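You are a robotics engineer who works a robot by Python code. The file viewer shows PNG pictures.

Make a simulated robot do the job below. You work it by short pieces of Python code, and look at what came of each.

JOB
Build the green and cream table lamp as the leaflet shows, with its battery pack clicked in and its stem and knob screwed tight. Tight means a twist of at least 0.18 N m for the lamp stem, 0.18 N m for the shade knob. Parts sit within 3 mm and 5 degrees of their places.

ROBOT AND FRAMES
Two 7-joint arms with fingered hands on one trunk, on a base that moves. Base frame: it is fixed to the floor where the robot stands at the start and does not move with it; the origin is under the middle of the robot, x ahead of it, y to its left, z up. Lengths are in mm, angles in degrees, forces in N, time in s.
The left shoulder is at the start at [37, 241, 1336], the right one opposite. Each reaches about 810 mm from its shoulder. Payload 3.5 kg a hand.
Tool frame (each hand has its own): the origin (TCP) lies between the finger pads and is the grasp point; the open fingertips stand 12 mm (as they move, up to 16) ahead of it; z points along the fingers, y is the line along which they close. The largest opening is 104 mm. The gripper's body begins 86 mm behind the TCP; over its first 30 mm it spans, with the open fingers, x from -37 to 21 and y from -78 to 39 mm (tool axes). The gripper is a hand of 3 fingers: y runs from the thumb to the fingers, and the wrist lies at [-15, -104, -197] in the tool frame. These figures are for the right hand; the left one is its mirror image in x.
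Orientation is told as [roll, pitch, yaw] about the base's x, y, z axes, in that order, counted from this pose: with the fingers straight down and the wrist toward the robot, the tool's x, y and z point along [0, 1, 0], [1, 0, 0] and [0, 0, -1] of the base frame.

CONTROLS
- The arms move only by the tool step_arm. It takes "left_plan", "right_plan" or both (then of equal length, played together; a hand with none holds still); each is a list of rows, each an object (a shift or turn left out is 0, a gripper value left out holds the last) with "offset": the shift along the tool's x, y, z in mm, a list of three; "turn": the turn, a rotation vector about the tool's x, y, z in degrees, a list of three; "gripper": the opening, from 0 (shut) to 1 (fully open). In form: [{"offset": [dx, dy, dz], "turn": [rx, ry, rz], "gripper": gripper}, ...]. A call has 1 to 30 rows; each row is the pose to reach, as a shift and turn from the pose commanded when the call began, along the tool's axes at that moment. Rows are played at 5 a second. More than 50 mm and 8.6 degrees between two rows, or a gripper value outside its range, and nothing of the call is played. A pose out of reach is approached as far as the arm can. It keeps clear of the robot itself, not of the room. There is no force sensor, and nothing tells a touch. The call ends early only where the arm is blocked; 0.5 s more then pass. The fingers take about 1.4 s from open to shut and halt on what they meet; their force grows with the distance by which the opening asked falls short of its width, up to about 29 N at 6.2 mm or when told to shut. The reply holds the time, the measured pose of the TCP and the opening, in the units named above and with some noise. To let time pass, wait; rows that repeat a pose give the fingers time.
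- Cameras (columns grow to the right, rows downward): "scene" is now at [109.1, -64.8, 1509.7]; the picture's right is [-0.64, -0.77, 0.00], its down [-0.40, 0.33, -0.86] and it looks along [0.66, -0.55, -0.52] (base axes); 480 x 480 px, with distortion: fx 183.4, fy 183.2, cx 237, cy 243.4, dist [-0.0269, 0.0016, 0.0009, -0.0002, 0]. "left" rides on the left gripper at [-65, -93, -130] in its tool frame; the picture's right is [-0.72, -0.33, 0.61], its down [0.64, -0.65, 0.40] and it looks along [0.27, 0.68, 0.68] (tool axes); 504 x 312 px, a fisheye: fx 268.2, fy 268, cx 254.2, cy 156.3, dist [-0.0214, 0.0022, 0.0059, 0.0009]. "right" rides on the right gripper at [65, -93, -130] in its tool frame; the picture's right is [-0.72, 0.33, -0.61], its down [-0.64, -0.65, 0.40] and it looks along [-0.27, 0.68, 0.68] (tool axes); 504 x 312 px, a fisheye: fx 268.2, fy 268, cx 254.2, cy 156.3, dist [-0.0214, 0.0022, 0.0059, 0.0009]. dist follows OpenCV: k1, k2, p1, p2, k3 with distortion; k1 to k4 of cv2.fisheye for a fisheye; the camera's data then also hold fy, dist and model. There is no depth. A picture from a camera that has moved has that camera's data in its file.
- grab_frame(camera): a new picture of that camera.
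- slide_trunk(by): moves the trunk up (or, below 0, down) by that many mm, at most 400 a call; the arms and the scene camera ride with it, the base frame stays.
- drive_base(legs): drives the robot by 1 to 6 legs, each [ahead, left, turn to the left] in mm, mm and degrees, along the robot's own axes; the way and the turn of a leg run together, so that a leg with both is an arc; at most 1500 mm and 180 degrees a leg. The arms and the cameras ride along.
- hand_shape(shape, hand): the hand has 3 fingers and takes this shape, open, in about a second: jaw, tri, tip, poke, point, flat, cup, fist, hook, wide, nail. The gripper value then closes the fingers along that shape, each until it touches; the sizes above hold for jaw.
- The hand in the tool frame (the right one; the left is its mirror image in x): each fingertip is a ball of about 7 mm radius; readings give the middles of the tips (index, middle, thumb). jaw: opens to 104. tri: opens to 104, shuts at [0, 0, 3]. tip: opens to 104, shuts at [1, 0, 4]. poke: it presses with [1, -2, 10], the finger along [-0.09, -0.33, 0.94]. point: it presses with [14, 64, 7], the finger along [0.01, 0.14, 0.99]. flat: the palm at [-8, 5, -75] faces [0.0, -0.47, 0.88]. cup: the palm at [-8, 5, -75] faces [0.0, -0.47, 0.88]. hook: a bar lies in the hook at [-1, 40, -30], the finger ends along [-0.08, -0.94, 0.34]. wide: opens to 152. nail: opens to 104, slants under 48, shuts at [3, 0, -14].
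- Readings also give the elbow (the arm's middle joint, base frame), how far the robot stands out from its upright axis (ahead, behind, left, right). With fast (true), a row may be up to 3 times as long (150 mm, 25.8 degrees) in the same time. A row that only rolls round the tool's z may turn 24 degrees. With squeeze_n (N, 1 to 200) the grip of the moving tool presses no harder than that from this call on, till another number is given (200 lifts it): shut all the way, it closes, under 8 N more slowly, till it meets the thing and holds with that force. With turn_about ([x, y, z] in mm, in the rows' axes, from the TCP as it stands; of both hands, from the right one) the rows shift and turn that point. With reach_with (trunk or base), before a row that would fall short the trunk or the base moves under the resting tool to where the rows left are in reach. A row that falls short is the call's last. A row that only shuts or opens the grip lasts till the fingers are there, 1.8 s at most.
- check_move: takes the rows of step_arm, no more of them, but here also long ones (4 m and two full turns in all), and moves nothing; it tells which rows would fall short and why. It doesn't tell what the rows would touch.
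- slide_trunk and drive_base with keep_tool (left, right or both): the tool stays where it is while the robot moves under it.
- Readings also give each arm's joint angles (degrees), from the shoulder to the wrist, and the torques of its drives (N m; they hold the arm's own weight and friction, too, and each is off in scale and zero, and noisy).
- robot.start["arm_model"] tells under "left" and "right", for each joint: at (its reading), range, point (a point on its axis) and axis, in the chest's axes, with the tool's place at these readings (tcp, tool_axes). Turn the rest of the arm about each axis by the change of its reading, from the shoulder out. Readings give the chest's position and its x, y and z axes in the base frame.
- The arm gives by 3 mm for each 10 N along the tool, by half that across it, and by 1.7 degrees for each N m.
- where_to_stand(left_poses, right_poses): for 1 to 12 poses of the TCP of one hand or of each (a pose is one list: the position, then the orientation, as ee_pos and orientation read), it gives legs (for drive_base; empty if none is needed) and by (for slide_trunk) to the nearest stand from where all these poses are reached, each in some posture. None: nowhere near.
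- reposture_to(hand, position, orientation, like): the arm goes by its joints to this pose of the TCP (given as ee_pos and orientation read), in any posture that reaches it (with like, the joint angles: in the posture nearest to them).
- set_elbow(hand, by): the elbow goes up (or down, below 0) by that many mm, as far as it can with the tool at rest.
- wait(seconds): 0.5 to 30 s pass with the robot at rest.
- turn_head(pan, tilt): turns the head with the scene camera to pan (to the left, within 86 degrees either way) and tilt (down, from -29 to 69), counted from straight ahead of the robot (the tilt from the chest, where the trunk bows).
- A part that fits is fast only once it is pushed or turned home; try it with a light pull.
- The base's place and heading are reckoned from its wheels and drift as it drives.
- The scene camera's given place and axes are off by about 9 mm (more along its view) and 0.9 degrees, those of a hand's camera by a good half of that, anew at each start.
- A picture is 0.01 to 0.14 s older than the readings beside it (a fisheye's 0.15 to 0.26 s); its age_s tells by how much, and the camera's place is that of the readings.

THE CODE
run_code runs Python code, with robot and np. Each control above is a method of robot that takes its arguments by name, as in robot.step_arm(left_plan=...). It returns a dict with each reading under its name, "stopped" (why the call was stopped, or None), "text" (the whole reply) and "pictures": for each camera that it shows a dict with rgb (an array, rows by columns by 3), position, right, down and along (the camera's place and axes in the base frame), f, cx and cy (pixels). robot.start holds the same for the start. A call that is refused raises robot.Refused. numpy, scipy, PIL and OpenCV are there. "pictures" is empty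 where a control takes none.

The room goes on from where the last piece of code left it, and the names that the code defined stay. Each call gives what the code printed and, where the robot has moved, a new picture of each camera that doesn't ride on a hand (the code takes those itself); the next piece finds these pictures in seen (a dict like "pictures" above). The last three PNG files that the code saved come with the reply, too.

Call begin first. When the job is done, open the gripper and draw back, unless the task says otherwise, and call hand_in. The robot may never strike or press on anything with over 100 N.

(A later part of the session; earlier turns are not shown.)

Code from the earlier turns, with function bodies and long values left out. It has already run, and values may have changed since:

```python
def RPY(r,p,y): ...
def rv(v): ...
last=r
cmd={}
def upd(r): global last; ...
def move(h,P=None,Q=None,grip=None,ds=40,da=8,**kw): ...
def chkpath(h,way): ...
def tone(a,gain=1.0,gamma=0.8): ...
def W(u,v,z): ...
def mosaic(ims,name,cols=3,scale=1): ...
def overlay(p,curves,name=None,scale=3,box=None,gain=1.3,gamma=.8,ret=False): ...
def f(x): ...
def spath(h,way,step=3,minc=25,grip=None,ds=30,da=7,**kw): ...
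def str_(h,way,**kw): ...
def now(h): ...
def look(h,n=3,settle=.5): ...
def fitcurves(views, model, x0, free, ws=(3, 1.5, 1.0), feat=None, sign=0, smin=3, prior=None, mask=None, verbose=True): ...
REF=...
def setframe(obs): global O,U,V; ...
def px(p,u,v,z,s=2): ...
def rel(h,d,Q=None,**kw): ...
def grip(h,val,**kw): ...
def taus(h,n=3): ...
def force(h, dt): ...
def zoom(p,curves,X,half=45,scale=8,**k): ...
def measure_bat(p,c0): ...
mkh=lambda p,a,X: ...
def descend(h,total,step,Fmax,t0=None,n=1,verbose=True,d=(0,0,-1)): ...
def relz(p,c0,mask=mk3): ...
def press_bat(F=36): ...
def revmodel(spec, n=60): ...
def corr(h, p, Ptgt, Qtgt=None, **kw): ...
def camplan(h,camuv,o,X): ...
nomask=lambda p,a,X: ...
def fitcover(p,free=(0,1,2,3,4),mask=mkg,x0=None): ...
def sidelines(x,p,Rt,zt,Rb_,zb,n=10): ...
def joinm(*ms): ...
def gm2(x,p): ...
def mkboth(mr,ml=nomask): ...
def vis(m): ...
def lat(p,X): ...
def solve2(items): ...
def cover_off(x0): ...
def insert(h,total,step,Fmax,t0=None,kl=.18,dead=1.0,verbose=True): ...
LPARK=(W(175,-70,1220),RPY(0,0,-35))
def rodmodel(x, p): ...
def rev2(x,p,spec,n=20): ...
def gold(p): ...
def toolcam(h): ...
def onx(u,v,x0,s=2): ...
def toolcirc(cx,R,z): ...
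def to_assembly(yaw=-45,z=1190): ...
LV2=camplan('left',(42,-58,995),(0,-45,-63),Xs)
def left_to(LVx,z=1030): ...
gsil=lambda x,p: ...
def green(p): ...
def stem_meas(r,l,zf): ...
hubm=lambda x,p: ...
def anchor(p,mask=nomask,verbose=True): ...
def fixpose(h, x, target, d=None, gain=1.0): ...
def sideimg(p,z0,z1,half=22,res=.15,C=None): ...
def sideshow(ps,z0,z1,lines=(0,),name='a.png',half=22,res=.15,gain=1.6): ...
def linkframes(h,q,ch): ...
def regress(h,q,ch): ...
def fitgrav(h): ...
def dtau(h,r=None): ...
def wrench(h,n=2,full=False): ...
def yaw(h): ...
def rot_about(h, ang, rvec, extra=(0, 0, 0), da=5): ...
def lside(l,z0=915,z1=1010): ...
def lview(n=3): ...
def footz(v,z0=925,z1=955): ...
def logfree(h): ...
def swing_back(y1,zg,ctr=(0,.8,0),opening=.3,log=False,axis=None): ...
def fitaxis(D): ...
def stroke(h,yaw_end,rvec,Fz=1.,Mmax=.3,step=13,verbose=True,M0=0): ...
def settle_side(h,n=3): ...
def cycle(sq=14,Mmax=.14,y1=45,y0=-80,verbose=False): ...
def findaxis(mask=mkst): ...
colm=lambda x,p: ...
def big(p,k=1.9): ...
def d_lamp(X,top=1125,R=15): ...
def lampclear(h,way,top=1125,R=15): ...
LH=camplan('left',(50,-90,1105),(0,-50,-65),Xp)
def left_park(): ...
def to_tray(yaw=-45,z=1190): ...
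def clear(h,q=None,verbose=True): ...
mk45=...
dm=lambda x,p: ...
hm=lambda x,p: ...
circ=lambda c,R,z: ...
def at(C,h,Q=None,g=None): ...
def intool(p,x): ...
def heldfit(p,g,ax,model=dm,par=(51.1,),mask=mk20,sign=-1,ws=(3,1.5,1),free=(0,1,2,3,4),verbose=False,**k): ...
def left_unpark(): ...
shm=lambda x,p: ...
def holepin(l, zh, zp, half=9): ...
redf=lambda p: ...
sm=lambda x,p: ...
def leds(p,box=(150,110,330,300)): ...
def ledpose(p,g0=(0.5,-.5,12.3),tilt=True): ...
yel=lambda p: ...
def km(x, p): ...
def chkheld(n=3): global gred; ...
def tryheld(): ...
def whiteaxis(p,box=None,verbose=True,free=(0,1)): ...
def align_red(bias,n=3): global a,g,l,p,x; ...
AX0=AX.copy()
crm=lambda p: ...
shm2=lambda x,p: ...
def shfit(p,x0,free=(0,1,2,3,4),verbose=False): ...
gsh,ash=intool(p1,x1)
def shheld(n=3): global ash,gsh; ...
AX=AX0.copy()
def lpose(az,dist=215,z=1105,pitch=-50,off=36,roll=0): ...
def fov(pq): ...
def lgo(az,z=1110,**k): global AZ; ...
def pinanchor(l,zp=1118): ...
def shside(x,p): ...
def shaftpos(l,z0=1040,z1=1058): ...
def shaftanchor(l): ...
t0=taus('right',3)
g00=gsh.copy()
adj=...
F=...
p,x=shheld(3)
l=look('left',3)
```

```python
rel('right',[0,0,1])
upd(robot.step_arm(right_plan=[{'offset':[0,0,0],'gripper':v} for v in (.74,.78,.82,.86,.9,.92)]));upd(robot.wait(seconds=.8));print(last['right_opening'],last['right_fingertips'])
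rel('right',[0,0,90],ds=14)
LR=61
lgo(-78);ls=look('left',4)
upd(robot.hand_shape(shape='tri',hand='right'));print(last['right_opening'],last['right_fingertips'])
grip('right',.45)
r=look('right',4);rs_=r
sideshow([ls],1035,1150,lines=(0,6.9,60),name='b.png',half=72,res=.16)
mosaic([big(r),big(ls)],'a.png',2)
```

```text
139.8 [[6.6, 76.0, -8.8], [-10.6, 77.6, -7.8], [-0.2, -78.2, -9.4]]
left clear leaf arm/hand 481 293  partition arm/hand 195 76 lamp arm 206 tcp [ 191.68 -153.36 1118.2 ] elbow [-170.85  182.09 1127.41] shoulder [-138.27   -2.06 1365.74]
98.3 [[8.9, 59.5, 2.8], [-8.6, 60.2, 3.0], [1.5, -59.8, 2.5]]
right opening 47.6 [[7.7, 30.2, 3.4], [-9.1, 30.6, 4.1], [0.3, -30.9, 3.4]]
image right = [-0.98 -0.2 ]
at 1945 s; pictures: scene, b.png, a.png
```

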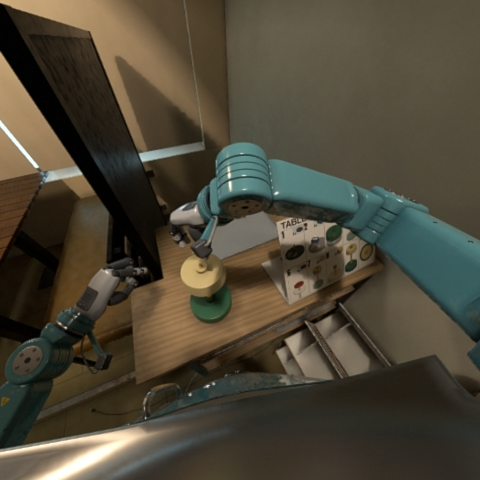

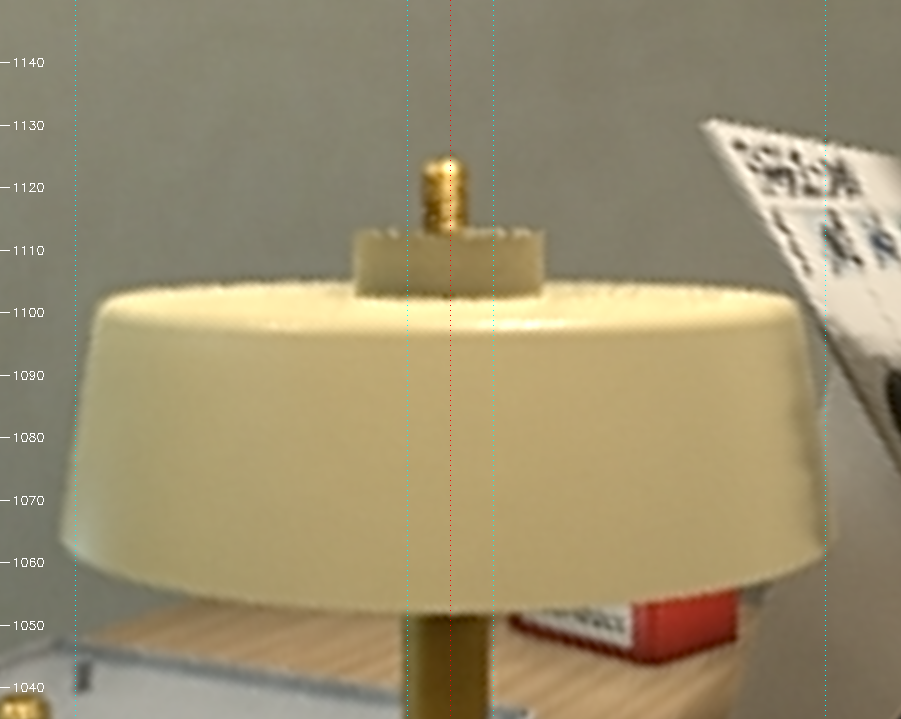

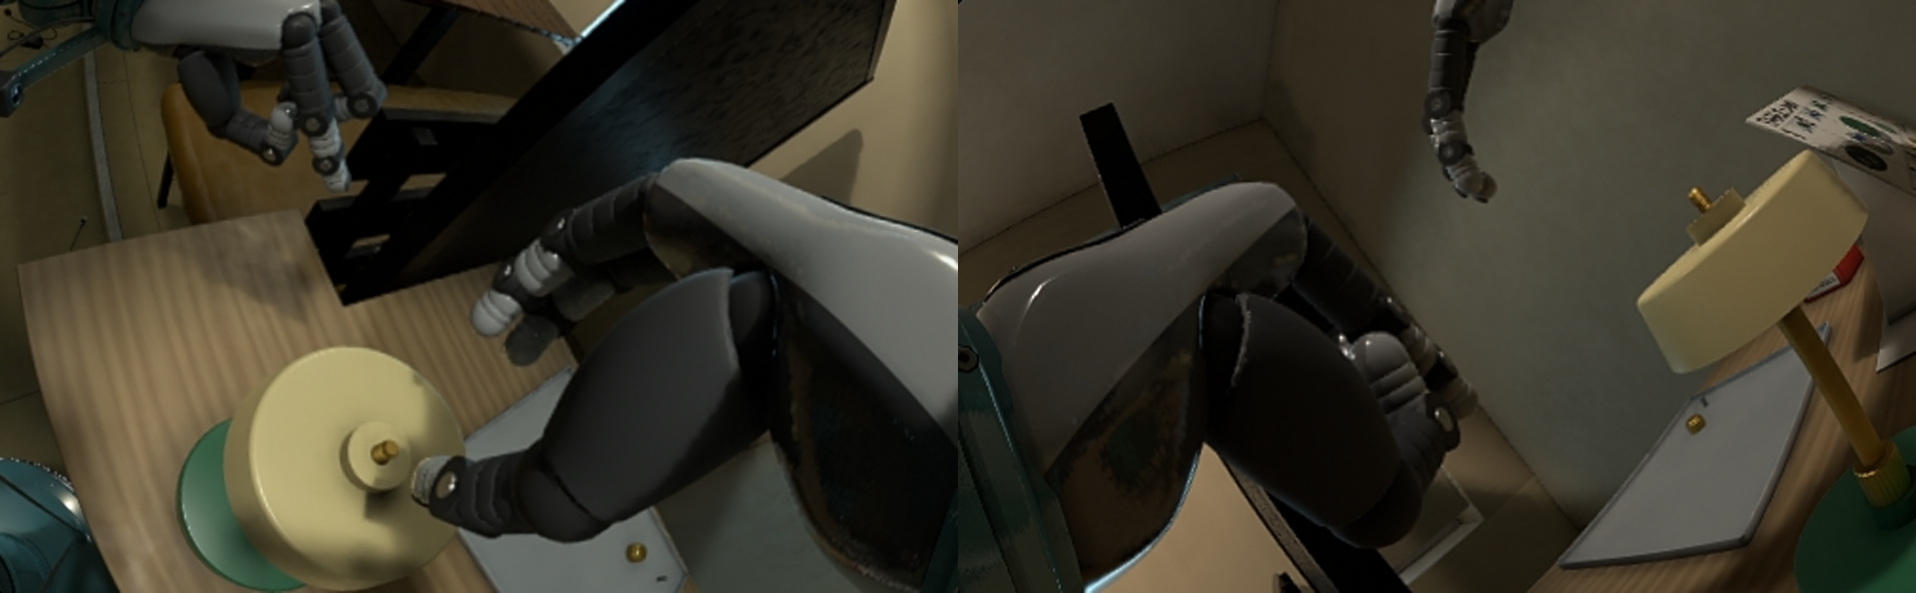

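```python
move('right',cmd['right'][0]+[0,0,10],RPY(0,0,15))
w=[LH,LV2,(W(200,-135,1030),RPY(0,0,-40)),LPARK];print(lampclear('left',w,R=61),chkpath('left',w))
setframe({'robot':np.r_[last['robot x, y, heading'][:2],0],'lamp':np.r_[AX,0]})
spath('left',w,minc=10)
to_tray()
r=look('right',3);mosaic([big(r,2)],'a.png',1)
```

```text
46.27631745761206 every row is in reach
frame [ 480.68 -280.02] -15.61 res [[-2.0, 0.3], [2.0, -0.3]] robot [-238.09 -222.14]
left clear leaf arm/hand 501 393  partition arm/hand 172 48 lamp arm 290 tcp [ 177.03  -69.42 1220.34] elbow [  38.47  241.94 1331.45] shoulder [-146.15    3.74 1362.27]
right clear leaf arm/hand 149 102  partition arm/hand 233 192 lamp arm 205 tcp [ 308.94 -442.54 1189.13] elbow [  10.41 -584.95 1311.01] shoulder [-263.02 -465.22 1362.88]
base at [-238.61 -226.23] 6.4
right clear leaf arm/hand 121 116  partition arm/hand 220 177 lamp arm 207 tcp [ 315.18 -427.19 1190.08] elbow [ 101.92 -637.72 1315.43] shoulder [-116.89 -433.55 1362.68]
left clear leaf arm/hand 669 614  partition arm/hand 373 266 lamp arm 438 tcp [   8.4   142.93 1219.76] elbow [-286.78  313.74 1331.44] shoulder [-296.72   12.58 1362.68]
right clear leaf arm/hand 134 132  partition arm/hand 273 242 lamp arm 248 tcp [ 379.36 -500.32 1190.14] elbow [  87.59 -653.81 1324.18] shoulder [-117.   -433.69 1362.66]
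base at [-235.07 -222.54] 39.3
right clear leaf arm/hand 206 141  partition arm/hand 261 230 lamp arm 203 tcp [ 386.51 -486.94 1191.02] elbow [  68.41 -604.58 1472.29] shoulder [ -21.28 -335.77 1365.1 ]
left clear leaf arm/hand 701 737  partition arm/hand 582 539 lamp arm 527 tcp [-228.61  216.39 1219.93] elbow [-569.76  199.56 1333.2 ] shoulder [-414.28  -58.47 1365.1 ]
at 1977 s; pictures: scene, a.png
```

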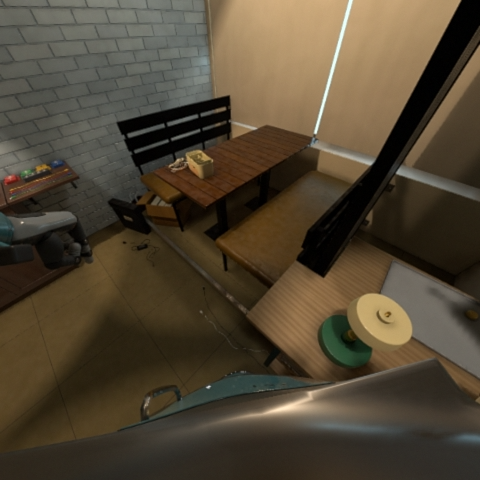

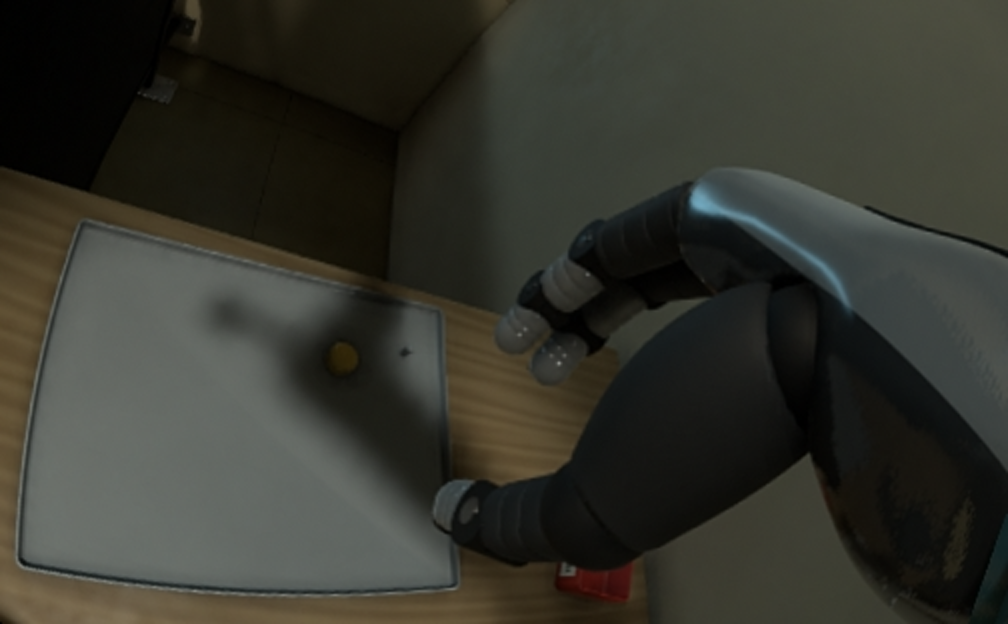

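```python
setframe({'knob':px(r,343,357.5,895),'robot':np.r_[last['robot x, y, heading'][:2],0]})
AX=W(143.2,-272.2,0)[:2]
str_('right',[((460,-580,1060),(0,0,-45)),((470,-590,975),(0,0,-45))],ds=20,da=5,minc=15)
ka=look('right',5)
Ck=W(*REF['knob']);Qk=RPY(0,0,-45)@rv([-1.5,0,0]);gk=np.array([0,-.8,3.6])
grip('right',.42)
spath('right',[(at(Ck,925,Qk,gk),Qk)],ds=15,da=5,minc=15)
kb=look('right',5)
def km2(x,p):  # base centre, tilt, R body, h body, R cap, h cap
    return joinm(rev2(x,p,[(x[5],0,x[5],0,'near'),(x[7],x[8],x[7],x[8],'far')],36),sidelines(x,p,x[5],x[6],x[5],1,8))
xk3,_=fitcurves([ka,kb],km2,np.r_[Ck[:2],884.7,0,0,13,13,11,19],[0,1,5,7],ws=(5,3,2,1.2),feat=yel,sign=-1,mask=mk45,smin=2)
xk3,_=fitcurves([ka,kb],km2,xk3,[0,1,5,7],ws=(1.5,1),mask=mk45,smin=2)
mosaic([zoom(p,[km2(xk3,p)[0][km2(xk3,p)[3]],circ(xk3,13,884.7+14)],np.r_[xk3[:2],895],half=32,scale=14,gain=1.8) for p in (ka,kb)],'a.png',2)
```

```text
frame [ 475.58 -269.36] -13.37 res [[0.1, -0.0], [-0.1, 0.0]] robot [-236.15 -222.38]
right clear leaf arm/hand 102 177  partition arm/hand 335 331 lamp arm 202 tcp [ 470.06 -591.    974.13] elbow [ 181.73 -563.41 1375.  ] shoulder [ -26.84 -343.87 1365.1 ]
right opening 43.5 [[7.7, 28.9, 3.7], [-9.3, 28.6, 4.3], [0.4, -28.4, 3.1]]
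right clear leaf arm/hand 100 205  partition arm/hand 306 307 lamp arm 180 tcp [ 509.56 -569.32  927.45] elbow [ 225.16 -508.71 1332.5 ] shoulder [ -27.03 -344.02 1365.12]
fit [838.95, -941.72, 884.7, 0.0, 0.0, 13.18, 13.0, 9.28, 19.0] sd [0.06, 0.11, 0.07, 0.13] n 81 med 0.23 inl 0.73
fit [838.78, -941.34, 884.7, 0.0, 0.0, 13.3, 13.0, 9.81, 19.0] sd [0.06, 0.11, 0.06, 0.1] n 79 med 0.25 inl 0.73
at 1986 s; pictures: scene, a.png
```

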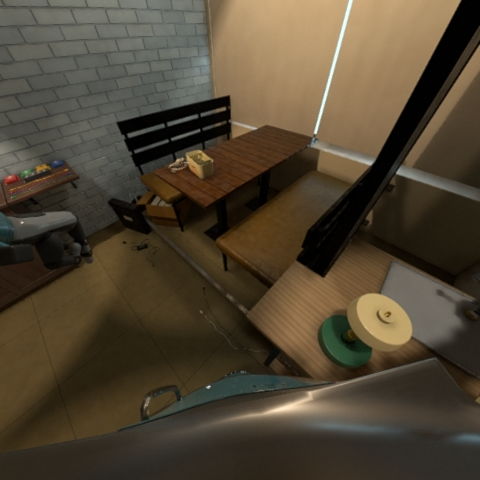

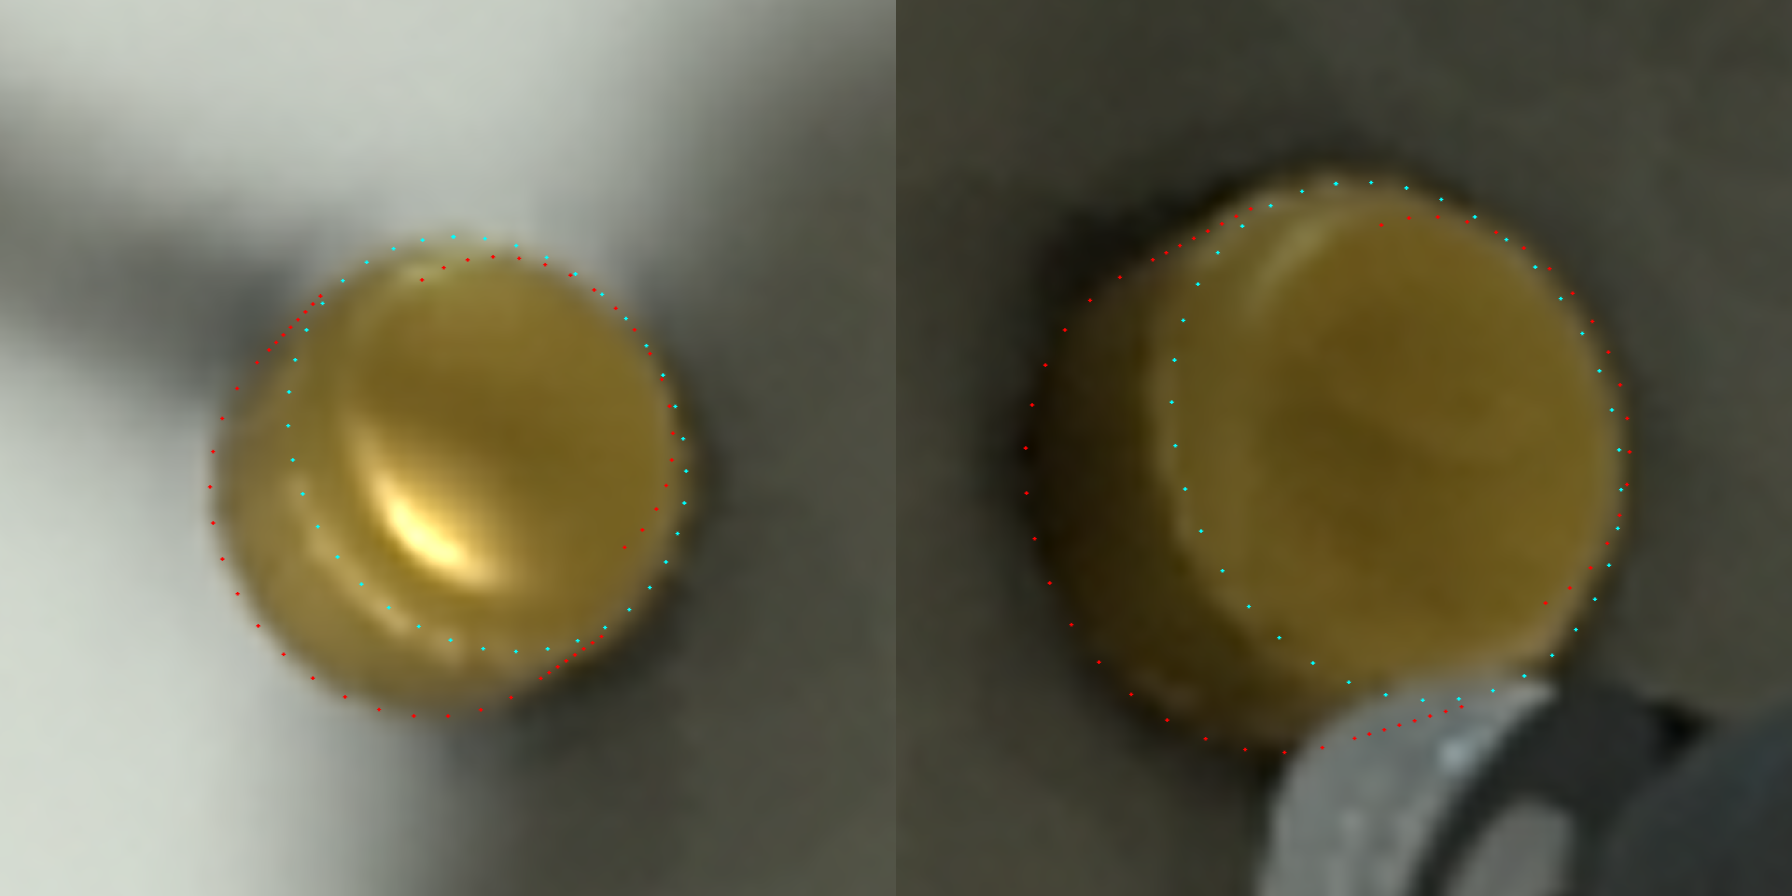

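```python
Ck=np.r_[838.9,-941.5,884.7]
move('right',at(Ck,900,Qk,gk),Qk,ds=8)
p=look('right',3);corr('right',p,at(Ck,900,Qk,gk),Qk)
t0=taus('right',3)
rel('right',[0,0,-4])
d,F=descend('right',7,1,1.8,t0)
rel('right',[0,0,1.2])
grip('right',0,squeeze_n=4);grip('right',0,squeeze_n=8)
print(force('right',taus('right',2)-t0))
k0=look('right',4)
rel('right',[0,0,3],ds=1.5);rel('right',[0,0,4],ds=2)
k1=look('right',4);print(k1['tips'].round(1).tolist(),wrench('right',2).round(2))
for i in range(6):
    rel('right',[-10,14,12],ds=25);rel('right',[10,-14,-12],ds=25)
k2=look('right',4);print(k2['tips'].round(1).tolist())
mosaic([overlay(p,[],scale=8,box=(205,165,285,245),gain=2.5,ret=True) for p in (k0,k1,k2)],'a.png',3)
```

```text
moved 1.0 cmdz 898.4 pos [ 838.95 -943.25  898.02] F [-0.67  0.73  1.  ] t7 0.03
moved 2.0 cmdz 897.4 pos [ 839.41 -942.38  896.82] F [ 0.85 -0.24 -1.47] t7 0.03
moved 3.0 cmdz 896.4 pos [ 839.74 -943.22  896.7 ] F [ 0.18 -0.36  1.09] t7 0.03
moved 4.0 cmdz 895.4 pos [ 839.29 -943.07  896.63] F [ 0.84 -0.85  0.38] t7 0.02
moved 5.0 cmdz 894.4 pos [ 838.43 -942.88  896.34] F [-2.03  1.5   6.9 ] t7 0.01
right opening 19.4 [[8.5, 15.0, 4.1], [-8.5, 15.3, 3.5], [0.1, -21.7, 3.2]]
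right opening 18.6 [[8.7, 13.6, 3.9], [-9.0, 13.7, 4.5], [0.1, -21.7, 3.2]]
[-0.33  0.84  2.38]
[[8.0, 13.9, 4.7], [-9.0, 13.7, 4.5], [0.0, -19.8, 4.0]] [ 0.21 -0.26 -1.27  0.   -0.01  0.02]
[[9.3, 14.0, 4.0], [-8.8, 14.2, 3.9], [-0.1, -19.6, 2.8]]
at 2011 s; pictures: scene, a.png
```

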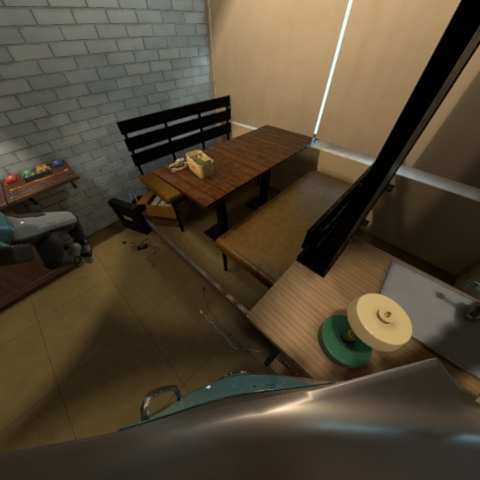

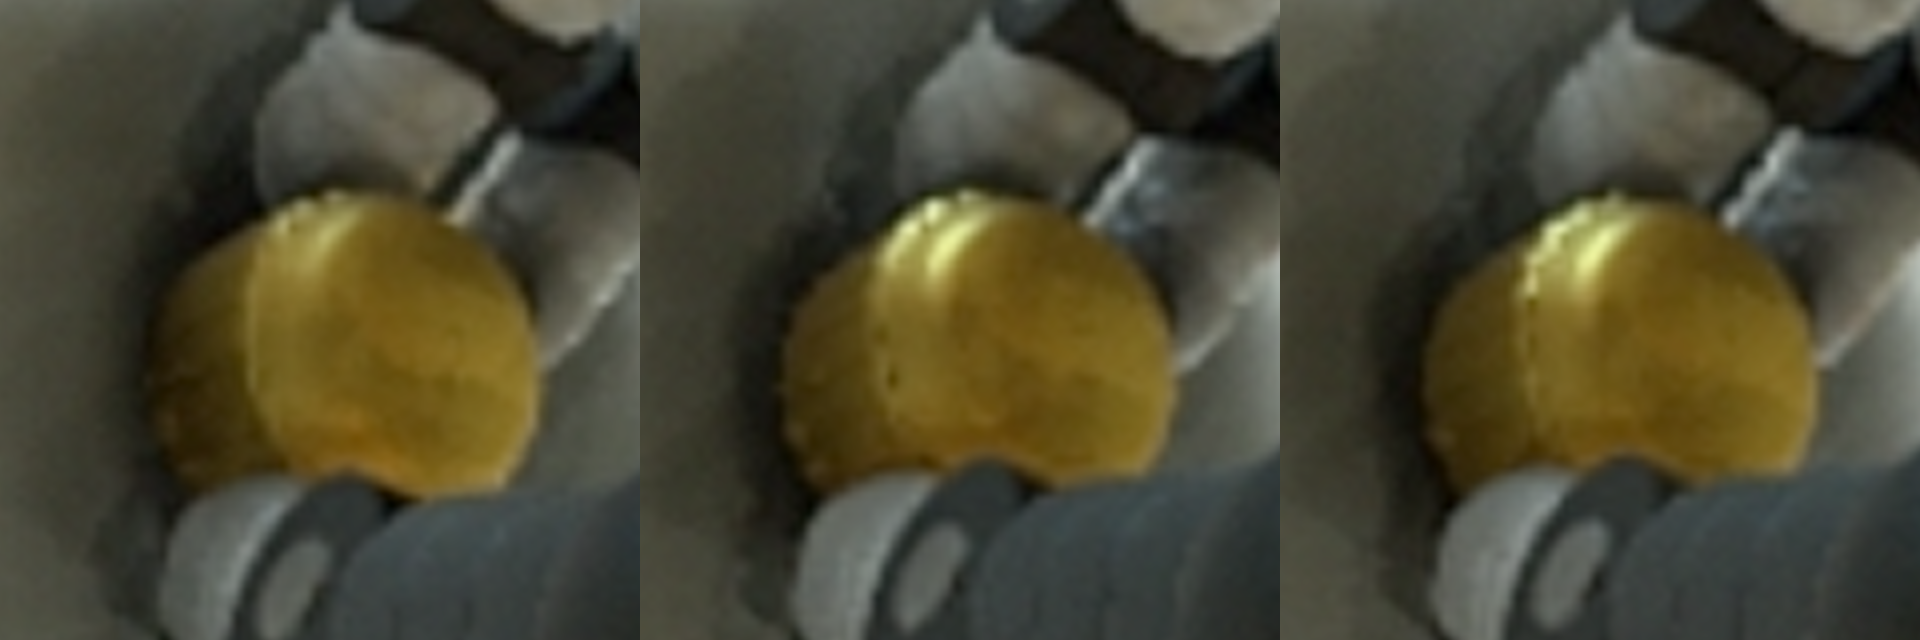

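```python
rel('right',[0,0,50],ds=12)
spath('right',[(W(460,-560,1060),RPY(0,0,-45))],ds=18,da=4,minc=15)
k3=look('right',3);print(k3['tips'].round(1).tolist())
assert last['right_opening']>12
to_assembly(-45,1190)
AX=AX0.copy()
spath('right',[(np.r_[AX,1165],RPY(0,0,20))],ds=18,da=5,minc=10)
k4=look('right',4);print(k4['tips'].round(1).tolist())
mosaic([tone(big(k3),1.5,.8),big(k4)],'a.png',2)
```

```text
right clear leaf arm/hand 140 189  partition arm/hand 328 300 lamp arm 203 tcp [ 461.12 -559.84 1061.4 ] elbow [ 142.15 -588.23 1414.22] shoulder [ -27.19 -342.39 1362.58]
[[9.3, 14.0, 4.0], [-8.8, 14.2, 3.9], [-0.1, -19.6, 2.8]]
right clear leaf arm/hand 208 154  partition arm/hand 269 241 lamp arm 206 tcp [ 400.3  -501.32 1191.39] elbow [  78.94 -611.14 1460.88] shoulder [ -27.23 -343.96 1365.27]
base at [-239.56 -225.76] 7.3
right clear leaf arm/hand 124 149  partition arm/hand 273 246 lamp arm 250 tcp [ 397.03 -506.64 1189.52] elbow [  96.15 -640.37 1317.11] shoulder [-122.87 -436.86 1366.18]
right clear leaf arm/hand 115 116  partition arm/hand 212 171 lamp arm 199 tcp [ 299.47 -421.11 1188.24] elbow [ 103.43 -629.27 1308.98] shoulder [-123.16 -436.42 1366.08]
base at [-237.6  -219.33] -28.6
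right clear leaf arm/hand 151 114  partition arm/hand 215 174 lamp arm 196 tcp [ 298.58 -424.65 1189.86] elbow [   8.91 -569.28 1309.75] shoulder [-269.1  -463.11 1366.6 ]
left clear leaf arm/hand 496 384  partition arm/hand 170 48 lamp arm 286 tcp [ 177.66  -77.77 1221.07] elbow [  43.96  236.46 1334.67] shoulder [-144.54    1.47 1366.6 ]
right pos [ 668.5 -750.7 1187.7] rpy [ -0.1  -0.3 -45.6] open 16.5 q [ 79.   10.8 -67.   81.2  36.  -99.6  73.3] elbow [353.2, -824.3, 1308.7] t 2030.4
right clear leaf arm/hand 165 173  partition arm/hand 278 140 lamp arm 174 tcp [ 141.56 -287.   1167.05] elbow [ -20.43 -606.75 1270.29] shoulder [-269.09 -463.03 1366.7 ]
[[9.1, 13.8, 5.1], [-9.4, 15.5, 3.8], [-1.3, -19.6, 2.7]]
at 2036 s; pictures: scene, a.png
```

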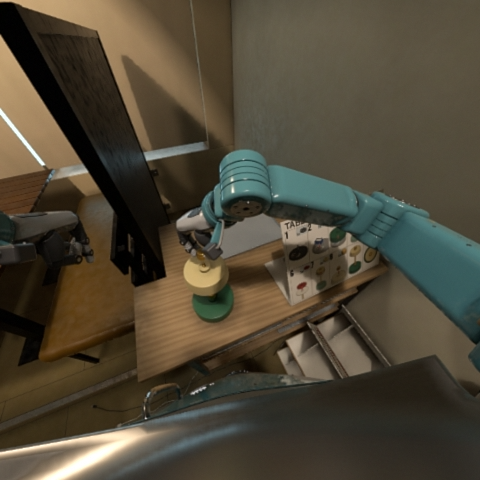

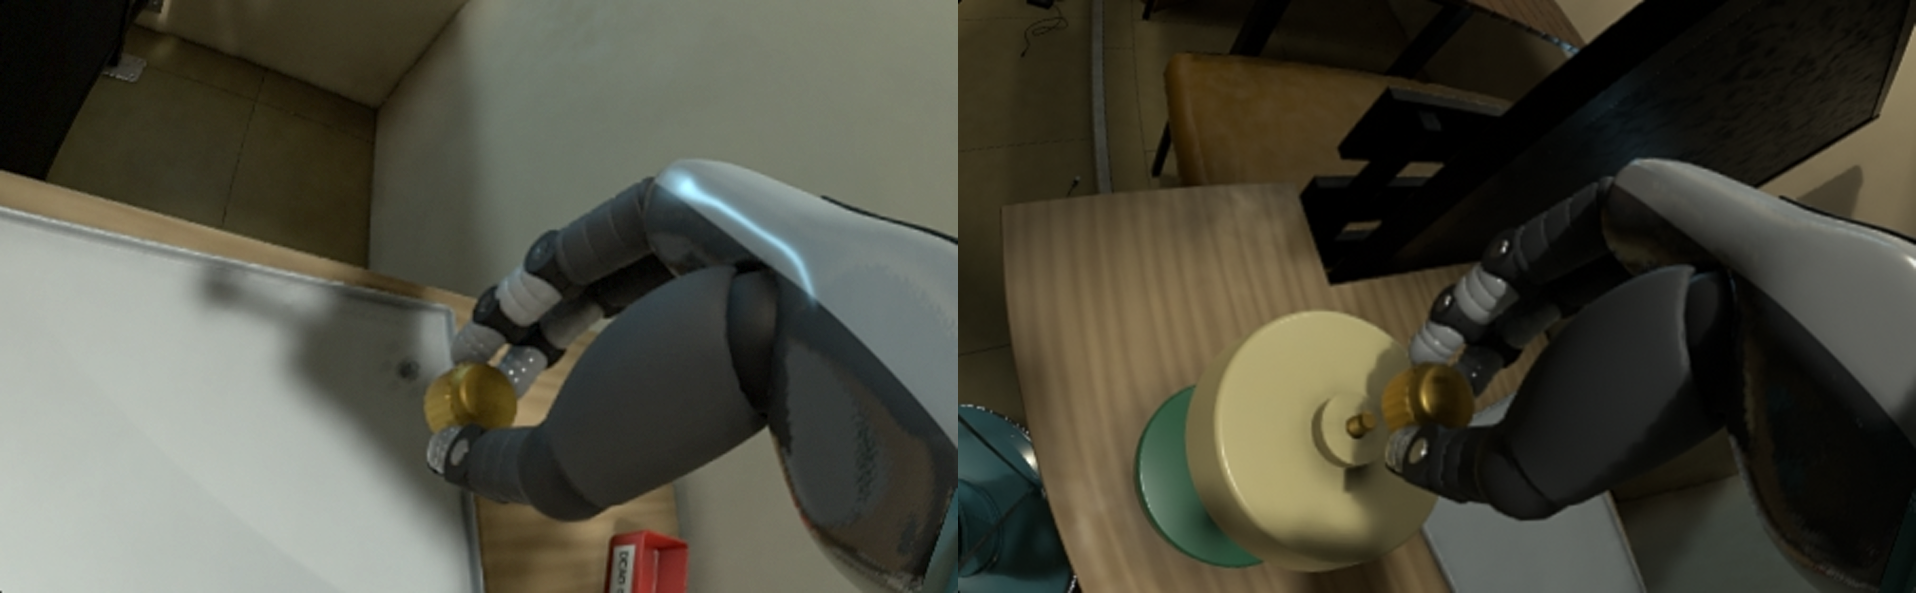

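```python
left_unpark();AZ=-78
l=look('left',5)
sideshow([l],1100,1185,lines=(0,3.3,13.2),name='b.png',half=40,res=.08)
for ys in ([45,0,-45,-80],[60,0,-45,-90],[50,0,-50,-100]):
    w=[(np.r_[AX,1136],RPY(0,0,y)) for y in ys];print(ys,chkpath('right',w)[:140])
```

```text
left clear leaf arm/hand 443 255  partition arm/hand 178 91 lamp arm 165 tcp [ 201.87 -188.24 1091.94] elbow [ -42.84  236.1  1203.45] shoulder [-144.14    0.56 1364.82]
image right = [-0.98 -0.22]
[45, 0, -45, -80] every row is in reach
[60, 0, -45, -90] every row is in reach
[50, 0, -50, -100] every row is in reach
at 2049 s; pictures: scene, b.png
```

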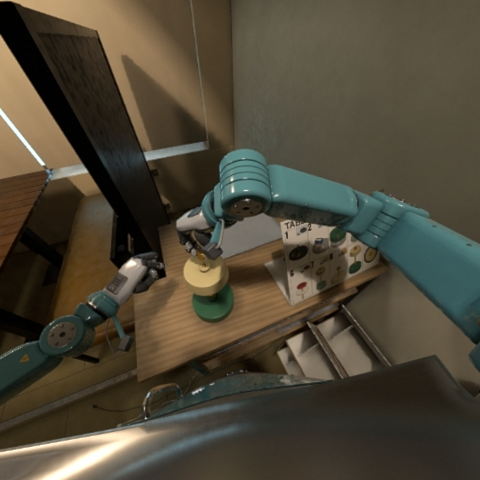

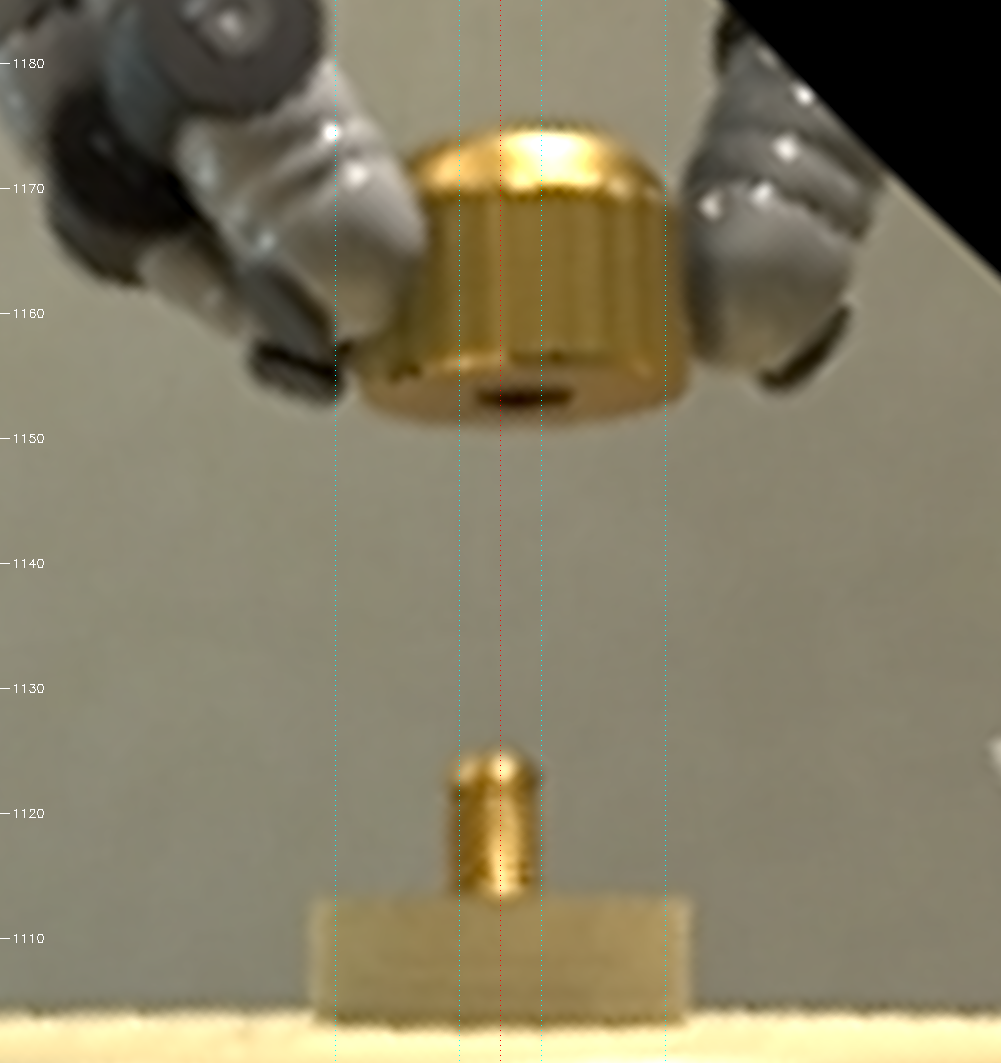

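```python
Qn=RPY(0,0,35)@rv([-2.2,0,0])
gkn=np.array([0,-2.5,13.0])
spath('right',[(np.r_[AX,1130]-Qn@gkn,Qn)],ds=8,da=4,minc=10)
def lgo(az,z=1110,dist=225,**k):
    global AZ
    n=max(1,int(abs(az-AZ)/15));way=[lpose(a,dist=dist,z=z,pitch=-55,off=14,**k) for a in np.linspace(AZ,az,n+1)[1:]]
    c=lampclear('left',way,top=1120,R=61);assert c>20,c
    spath('left',way,minc=10,ds=20,da=4,step=10);AZ=az
lgo(-100,z=1112);lA=look('left',5)
lgo(-48,z=1112);lB=look('left',5)
r=look('right',5)
sideshow([lA,lB],1102,1160,lines=(0,3.3,13.2),name='b.png',half=30,res=.07)
overlay(r,[],'a.png',scale=8,box=(190,160,290,260),gain=1.5)
```

```text
right clear leaf arm/hand 150 153  partition arm/hand 284 140 lamp arm 154 tcp [ 143.43 -287.47 1144.17] elbow [ -34.8  -622.75 1255.41] shoulder [-268.62 -464.15 1364.77]
left clear leaf arm/hand 465 250  partition arm/hand 71 69 lamp arm 190 tcp [ 238.35 -195.93 1112.89] elbow [ -55.35  157.76 1122.29] shoulder [-144.19    0.76 1365.68]
left clear leaf arm/hand 428 304  partition arm/hand 328 119 lamp arm 189 tcp [ 129.4  -155.13 1113.47] elbow [-189.74  191.2  1133.72] shoulder [-144.17    0.66 1364.79]
image right = [-0.98  0.18]
image right = [-0.75 -0.67]
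at 2058 s; pictures: scene, b.png, a.png
```

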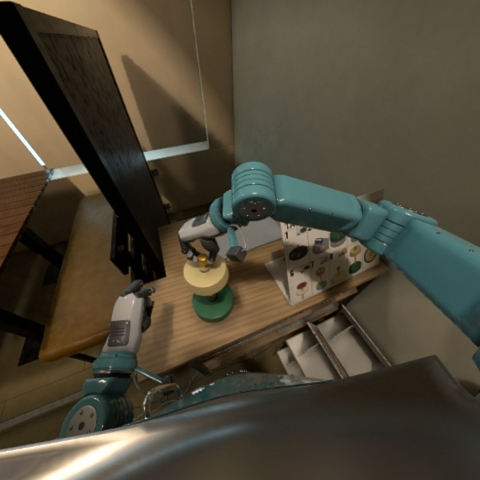

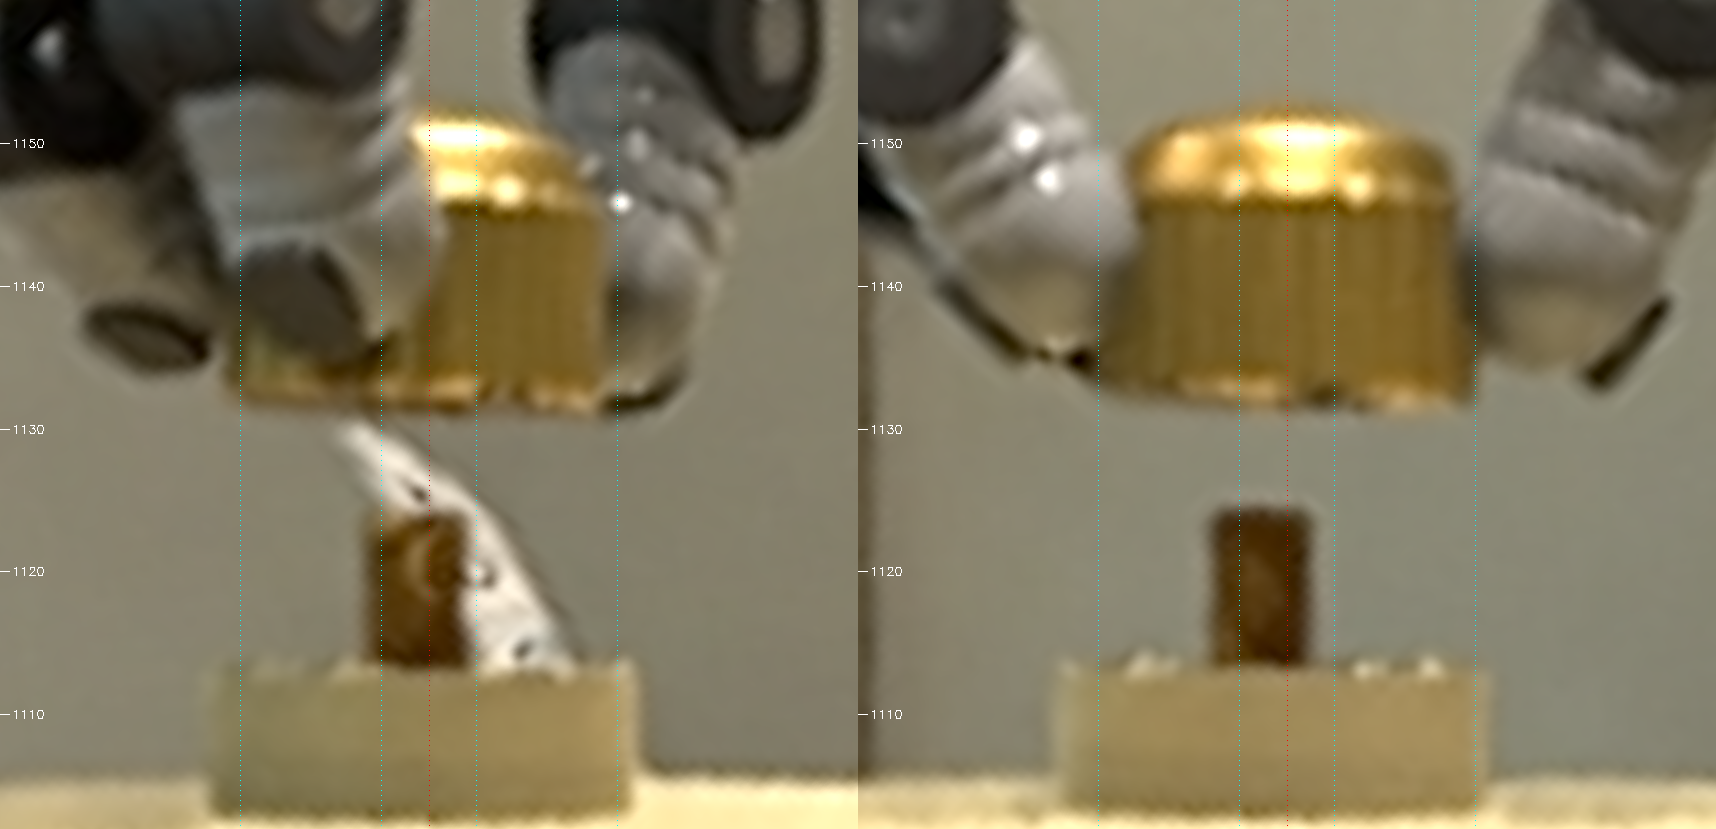

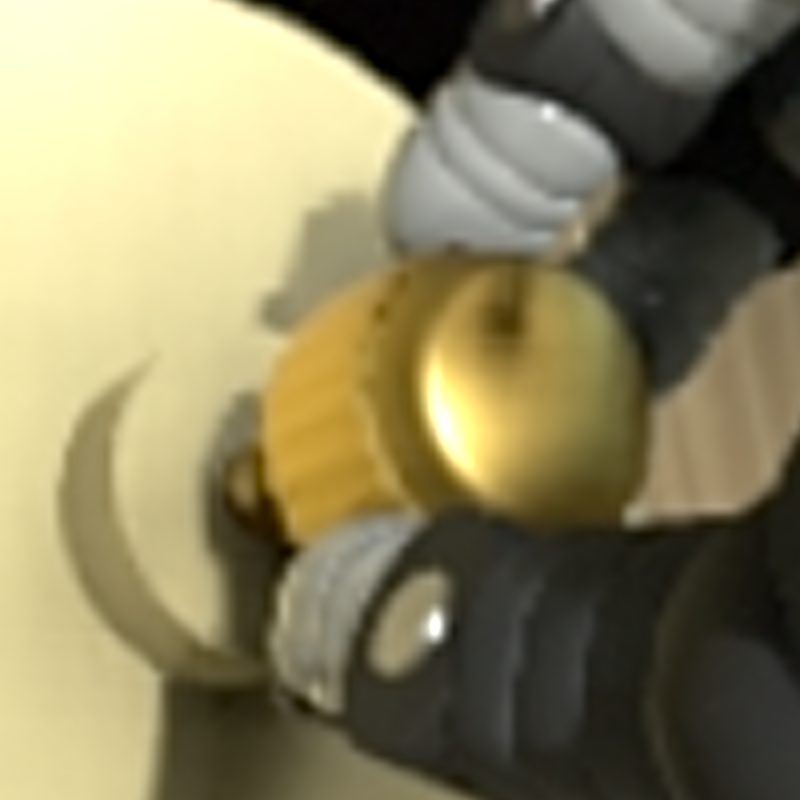

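```python
P,Q=now('right');C=P+Q@gkn
fixpose('right',np.r_[C,.4,-1.2],C+[.3,2.3,-4.5])
lB=look('left',5)
lgo(-95,z=1112);lA=look('left',5)
r=look('right',5)
sideshow([lA,lB],1108,1153,lines=(0,3.3,13.2),name='b.png',half=22,res=.05)
overlay(r,[],'a.png',scale=8,box=(190,160,290,260),gain=1.5)
```

```text
left clear leaf arm/hand 467 257  partition arm/hand 99 77 lamp arm 189 tcp [ 230.08 -187.97 1113.52] elbow [ -83.19  159.53 1116.12] shoulder [-144.      0.39 1366.63]
image right = [-1.    0.09]
image right = [-0.75 -0.67]
at 2063 s; pictures: scene, b.png, a.png
```

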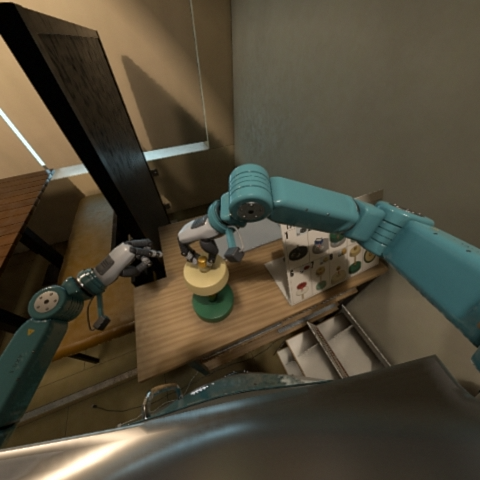

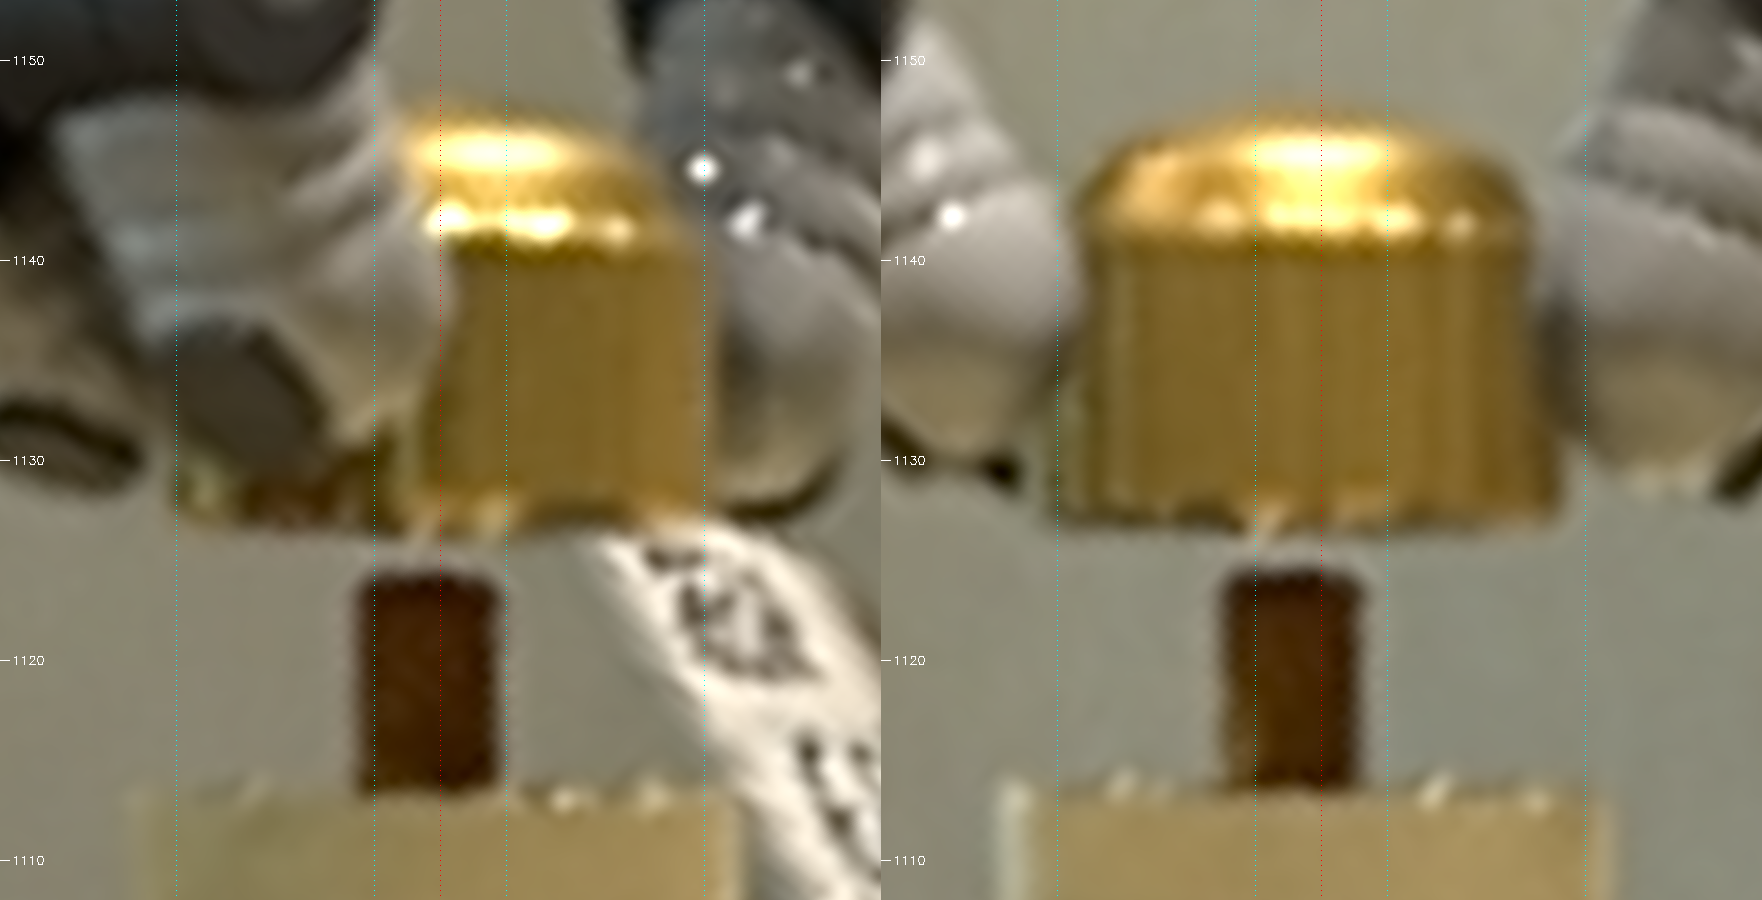

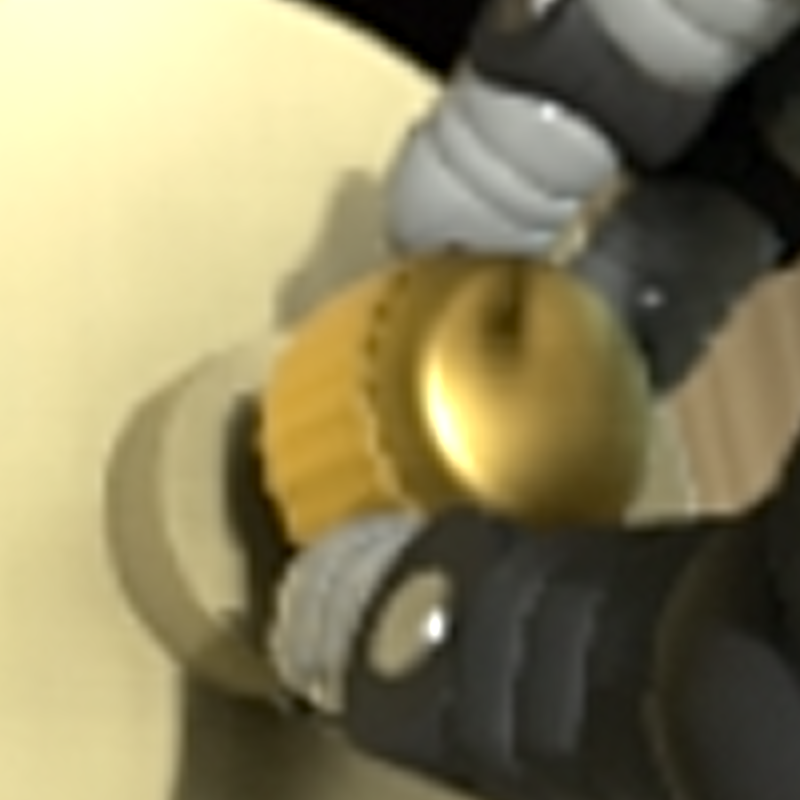

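```python
rel('right',[.55,.05,0])
t0=taus('right',3);print('free wrench',wrench('right',3).round(2))
d,F=insert('right',9,.7,1.8,t0,dead=.7)
lgo(-75,z=1116);l=look('left',5)
sideshow([l],1108,1153,lines=(0,3.3,13.2),name='b.png',half=22,res=.05)
```

```text
free wrench [-0.02  0.   -0.5  -0.01 -0.01 -0.02]
moved 0.7 cmd [ 549.96 -577.91 1137.84] pos [ 548.14 -579.57 1140.18] F [ 0.06 -0.03 -0.12] t7 0.01
moved 1.4 cmd [ 549.96 -577.91 1137.14] pos [ 549.34 -579.31 1138.94] F [-0.2  -0.18  0.4 ] t7 -0.00
moved 2.1 cmd [ 549.96 -577.91 1136.44] pos [ 549.53 -579.84 1137.66] F [ 0.13  0.2  -0.13] t7 0.01
moved 2.8 cmd [ 549.96 -577.91 1135.74] pos [ 549.32 -579.87 1137.13] F [ 0.08 -0.01 -0.01] t7 -0.00
moved 3.5 cmd [ 549.96 -577.91 1135.04] pos [ 549.3  -579.87 1136.49] F [ 0.   -0.27  0.01] t7 -0.01
moved 4.2 cmd [ 549.96 -577.91 1134.34] pos [ 549.3  -579.84 1136.49] F [ 0.08  0.08 -0.1 ] t7 0.01
moved 4.9 cmd [ 549.96 -577.91 1133.64] pos [ 549.45 -579.54 1134.64] F [ 0.1  -0.02 -0.11] t7 -0.00
moved 5.6 cmd [ 549.96 -577.91 1132.94] pos [ 549.66 -579.12 1133.61] F [ 0.26  0.24 -0.29] t7 -0.00
moved 6.3 cmd [ 549.96 -577.91 1132.24] pos [ 549.66 -579.12 1133.65] F [ 0.02 -0.1   0.05] t7 -0.00
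moved 7.0 cmd [ 549.96 -577.91 1131.54] pos [ 549.66 -579.12 1133.65] F [ 0.06 -0.07 -0.13] t7 0.01
moved 7.7 cmd [ 549.96 -577.91 1130.84] pos [ 549.32 -579.08 1132.36] F [-0.04 -0.03 -0.15] t7 0.01
moved 8.4 cmd [ 549.96 -577.91 1130.14] pos [ 549.13 -578.95 1131.89] F [ 0.03 -0.   -0.14] t7 -0.00
moved 9.0 cmd [ 549.96 -577.91 1129.54] pos [ 548.96 -579.65 1131.4 ] F [-0.45 -0.97  0.22] t7 0.02
left clear leaf arm/hand 464 282  partition arm/hand 203 80 lamp arm 189 tcp [ 191.4  -164.38 1117.71] elbow [-163.31  185.69 1127.93] shoulder [-144.05    0.17 1366.65]
image right = [-0.97 -0.26]
at 2081 s; pictures: scene, b.png
```

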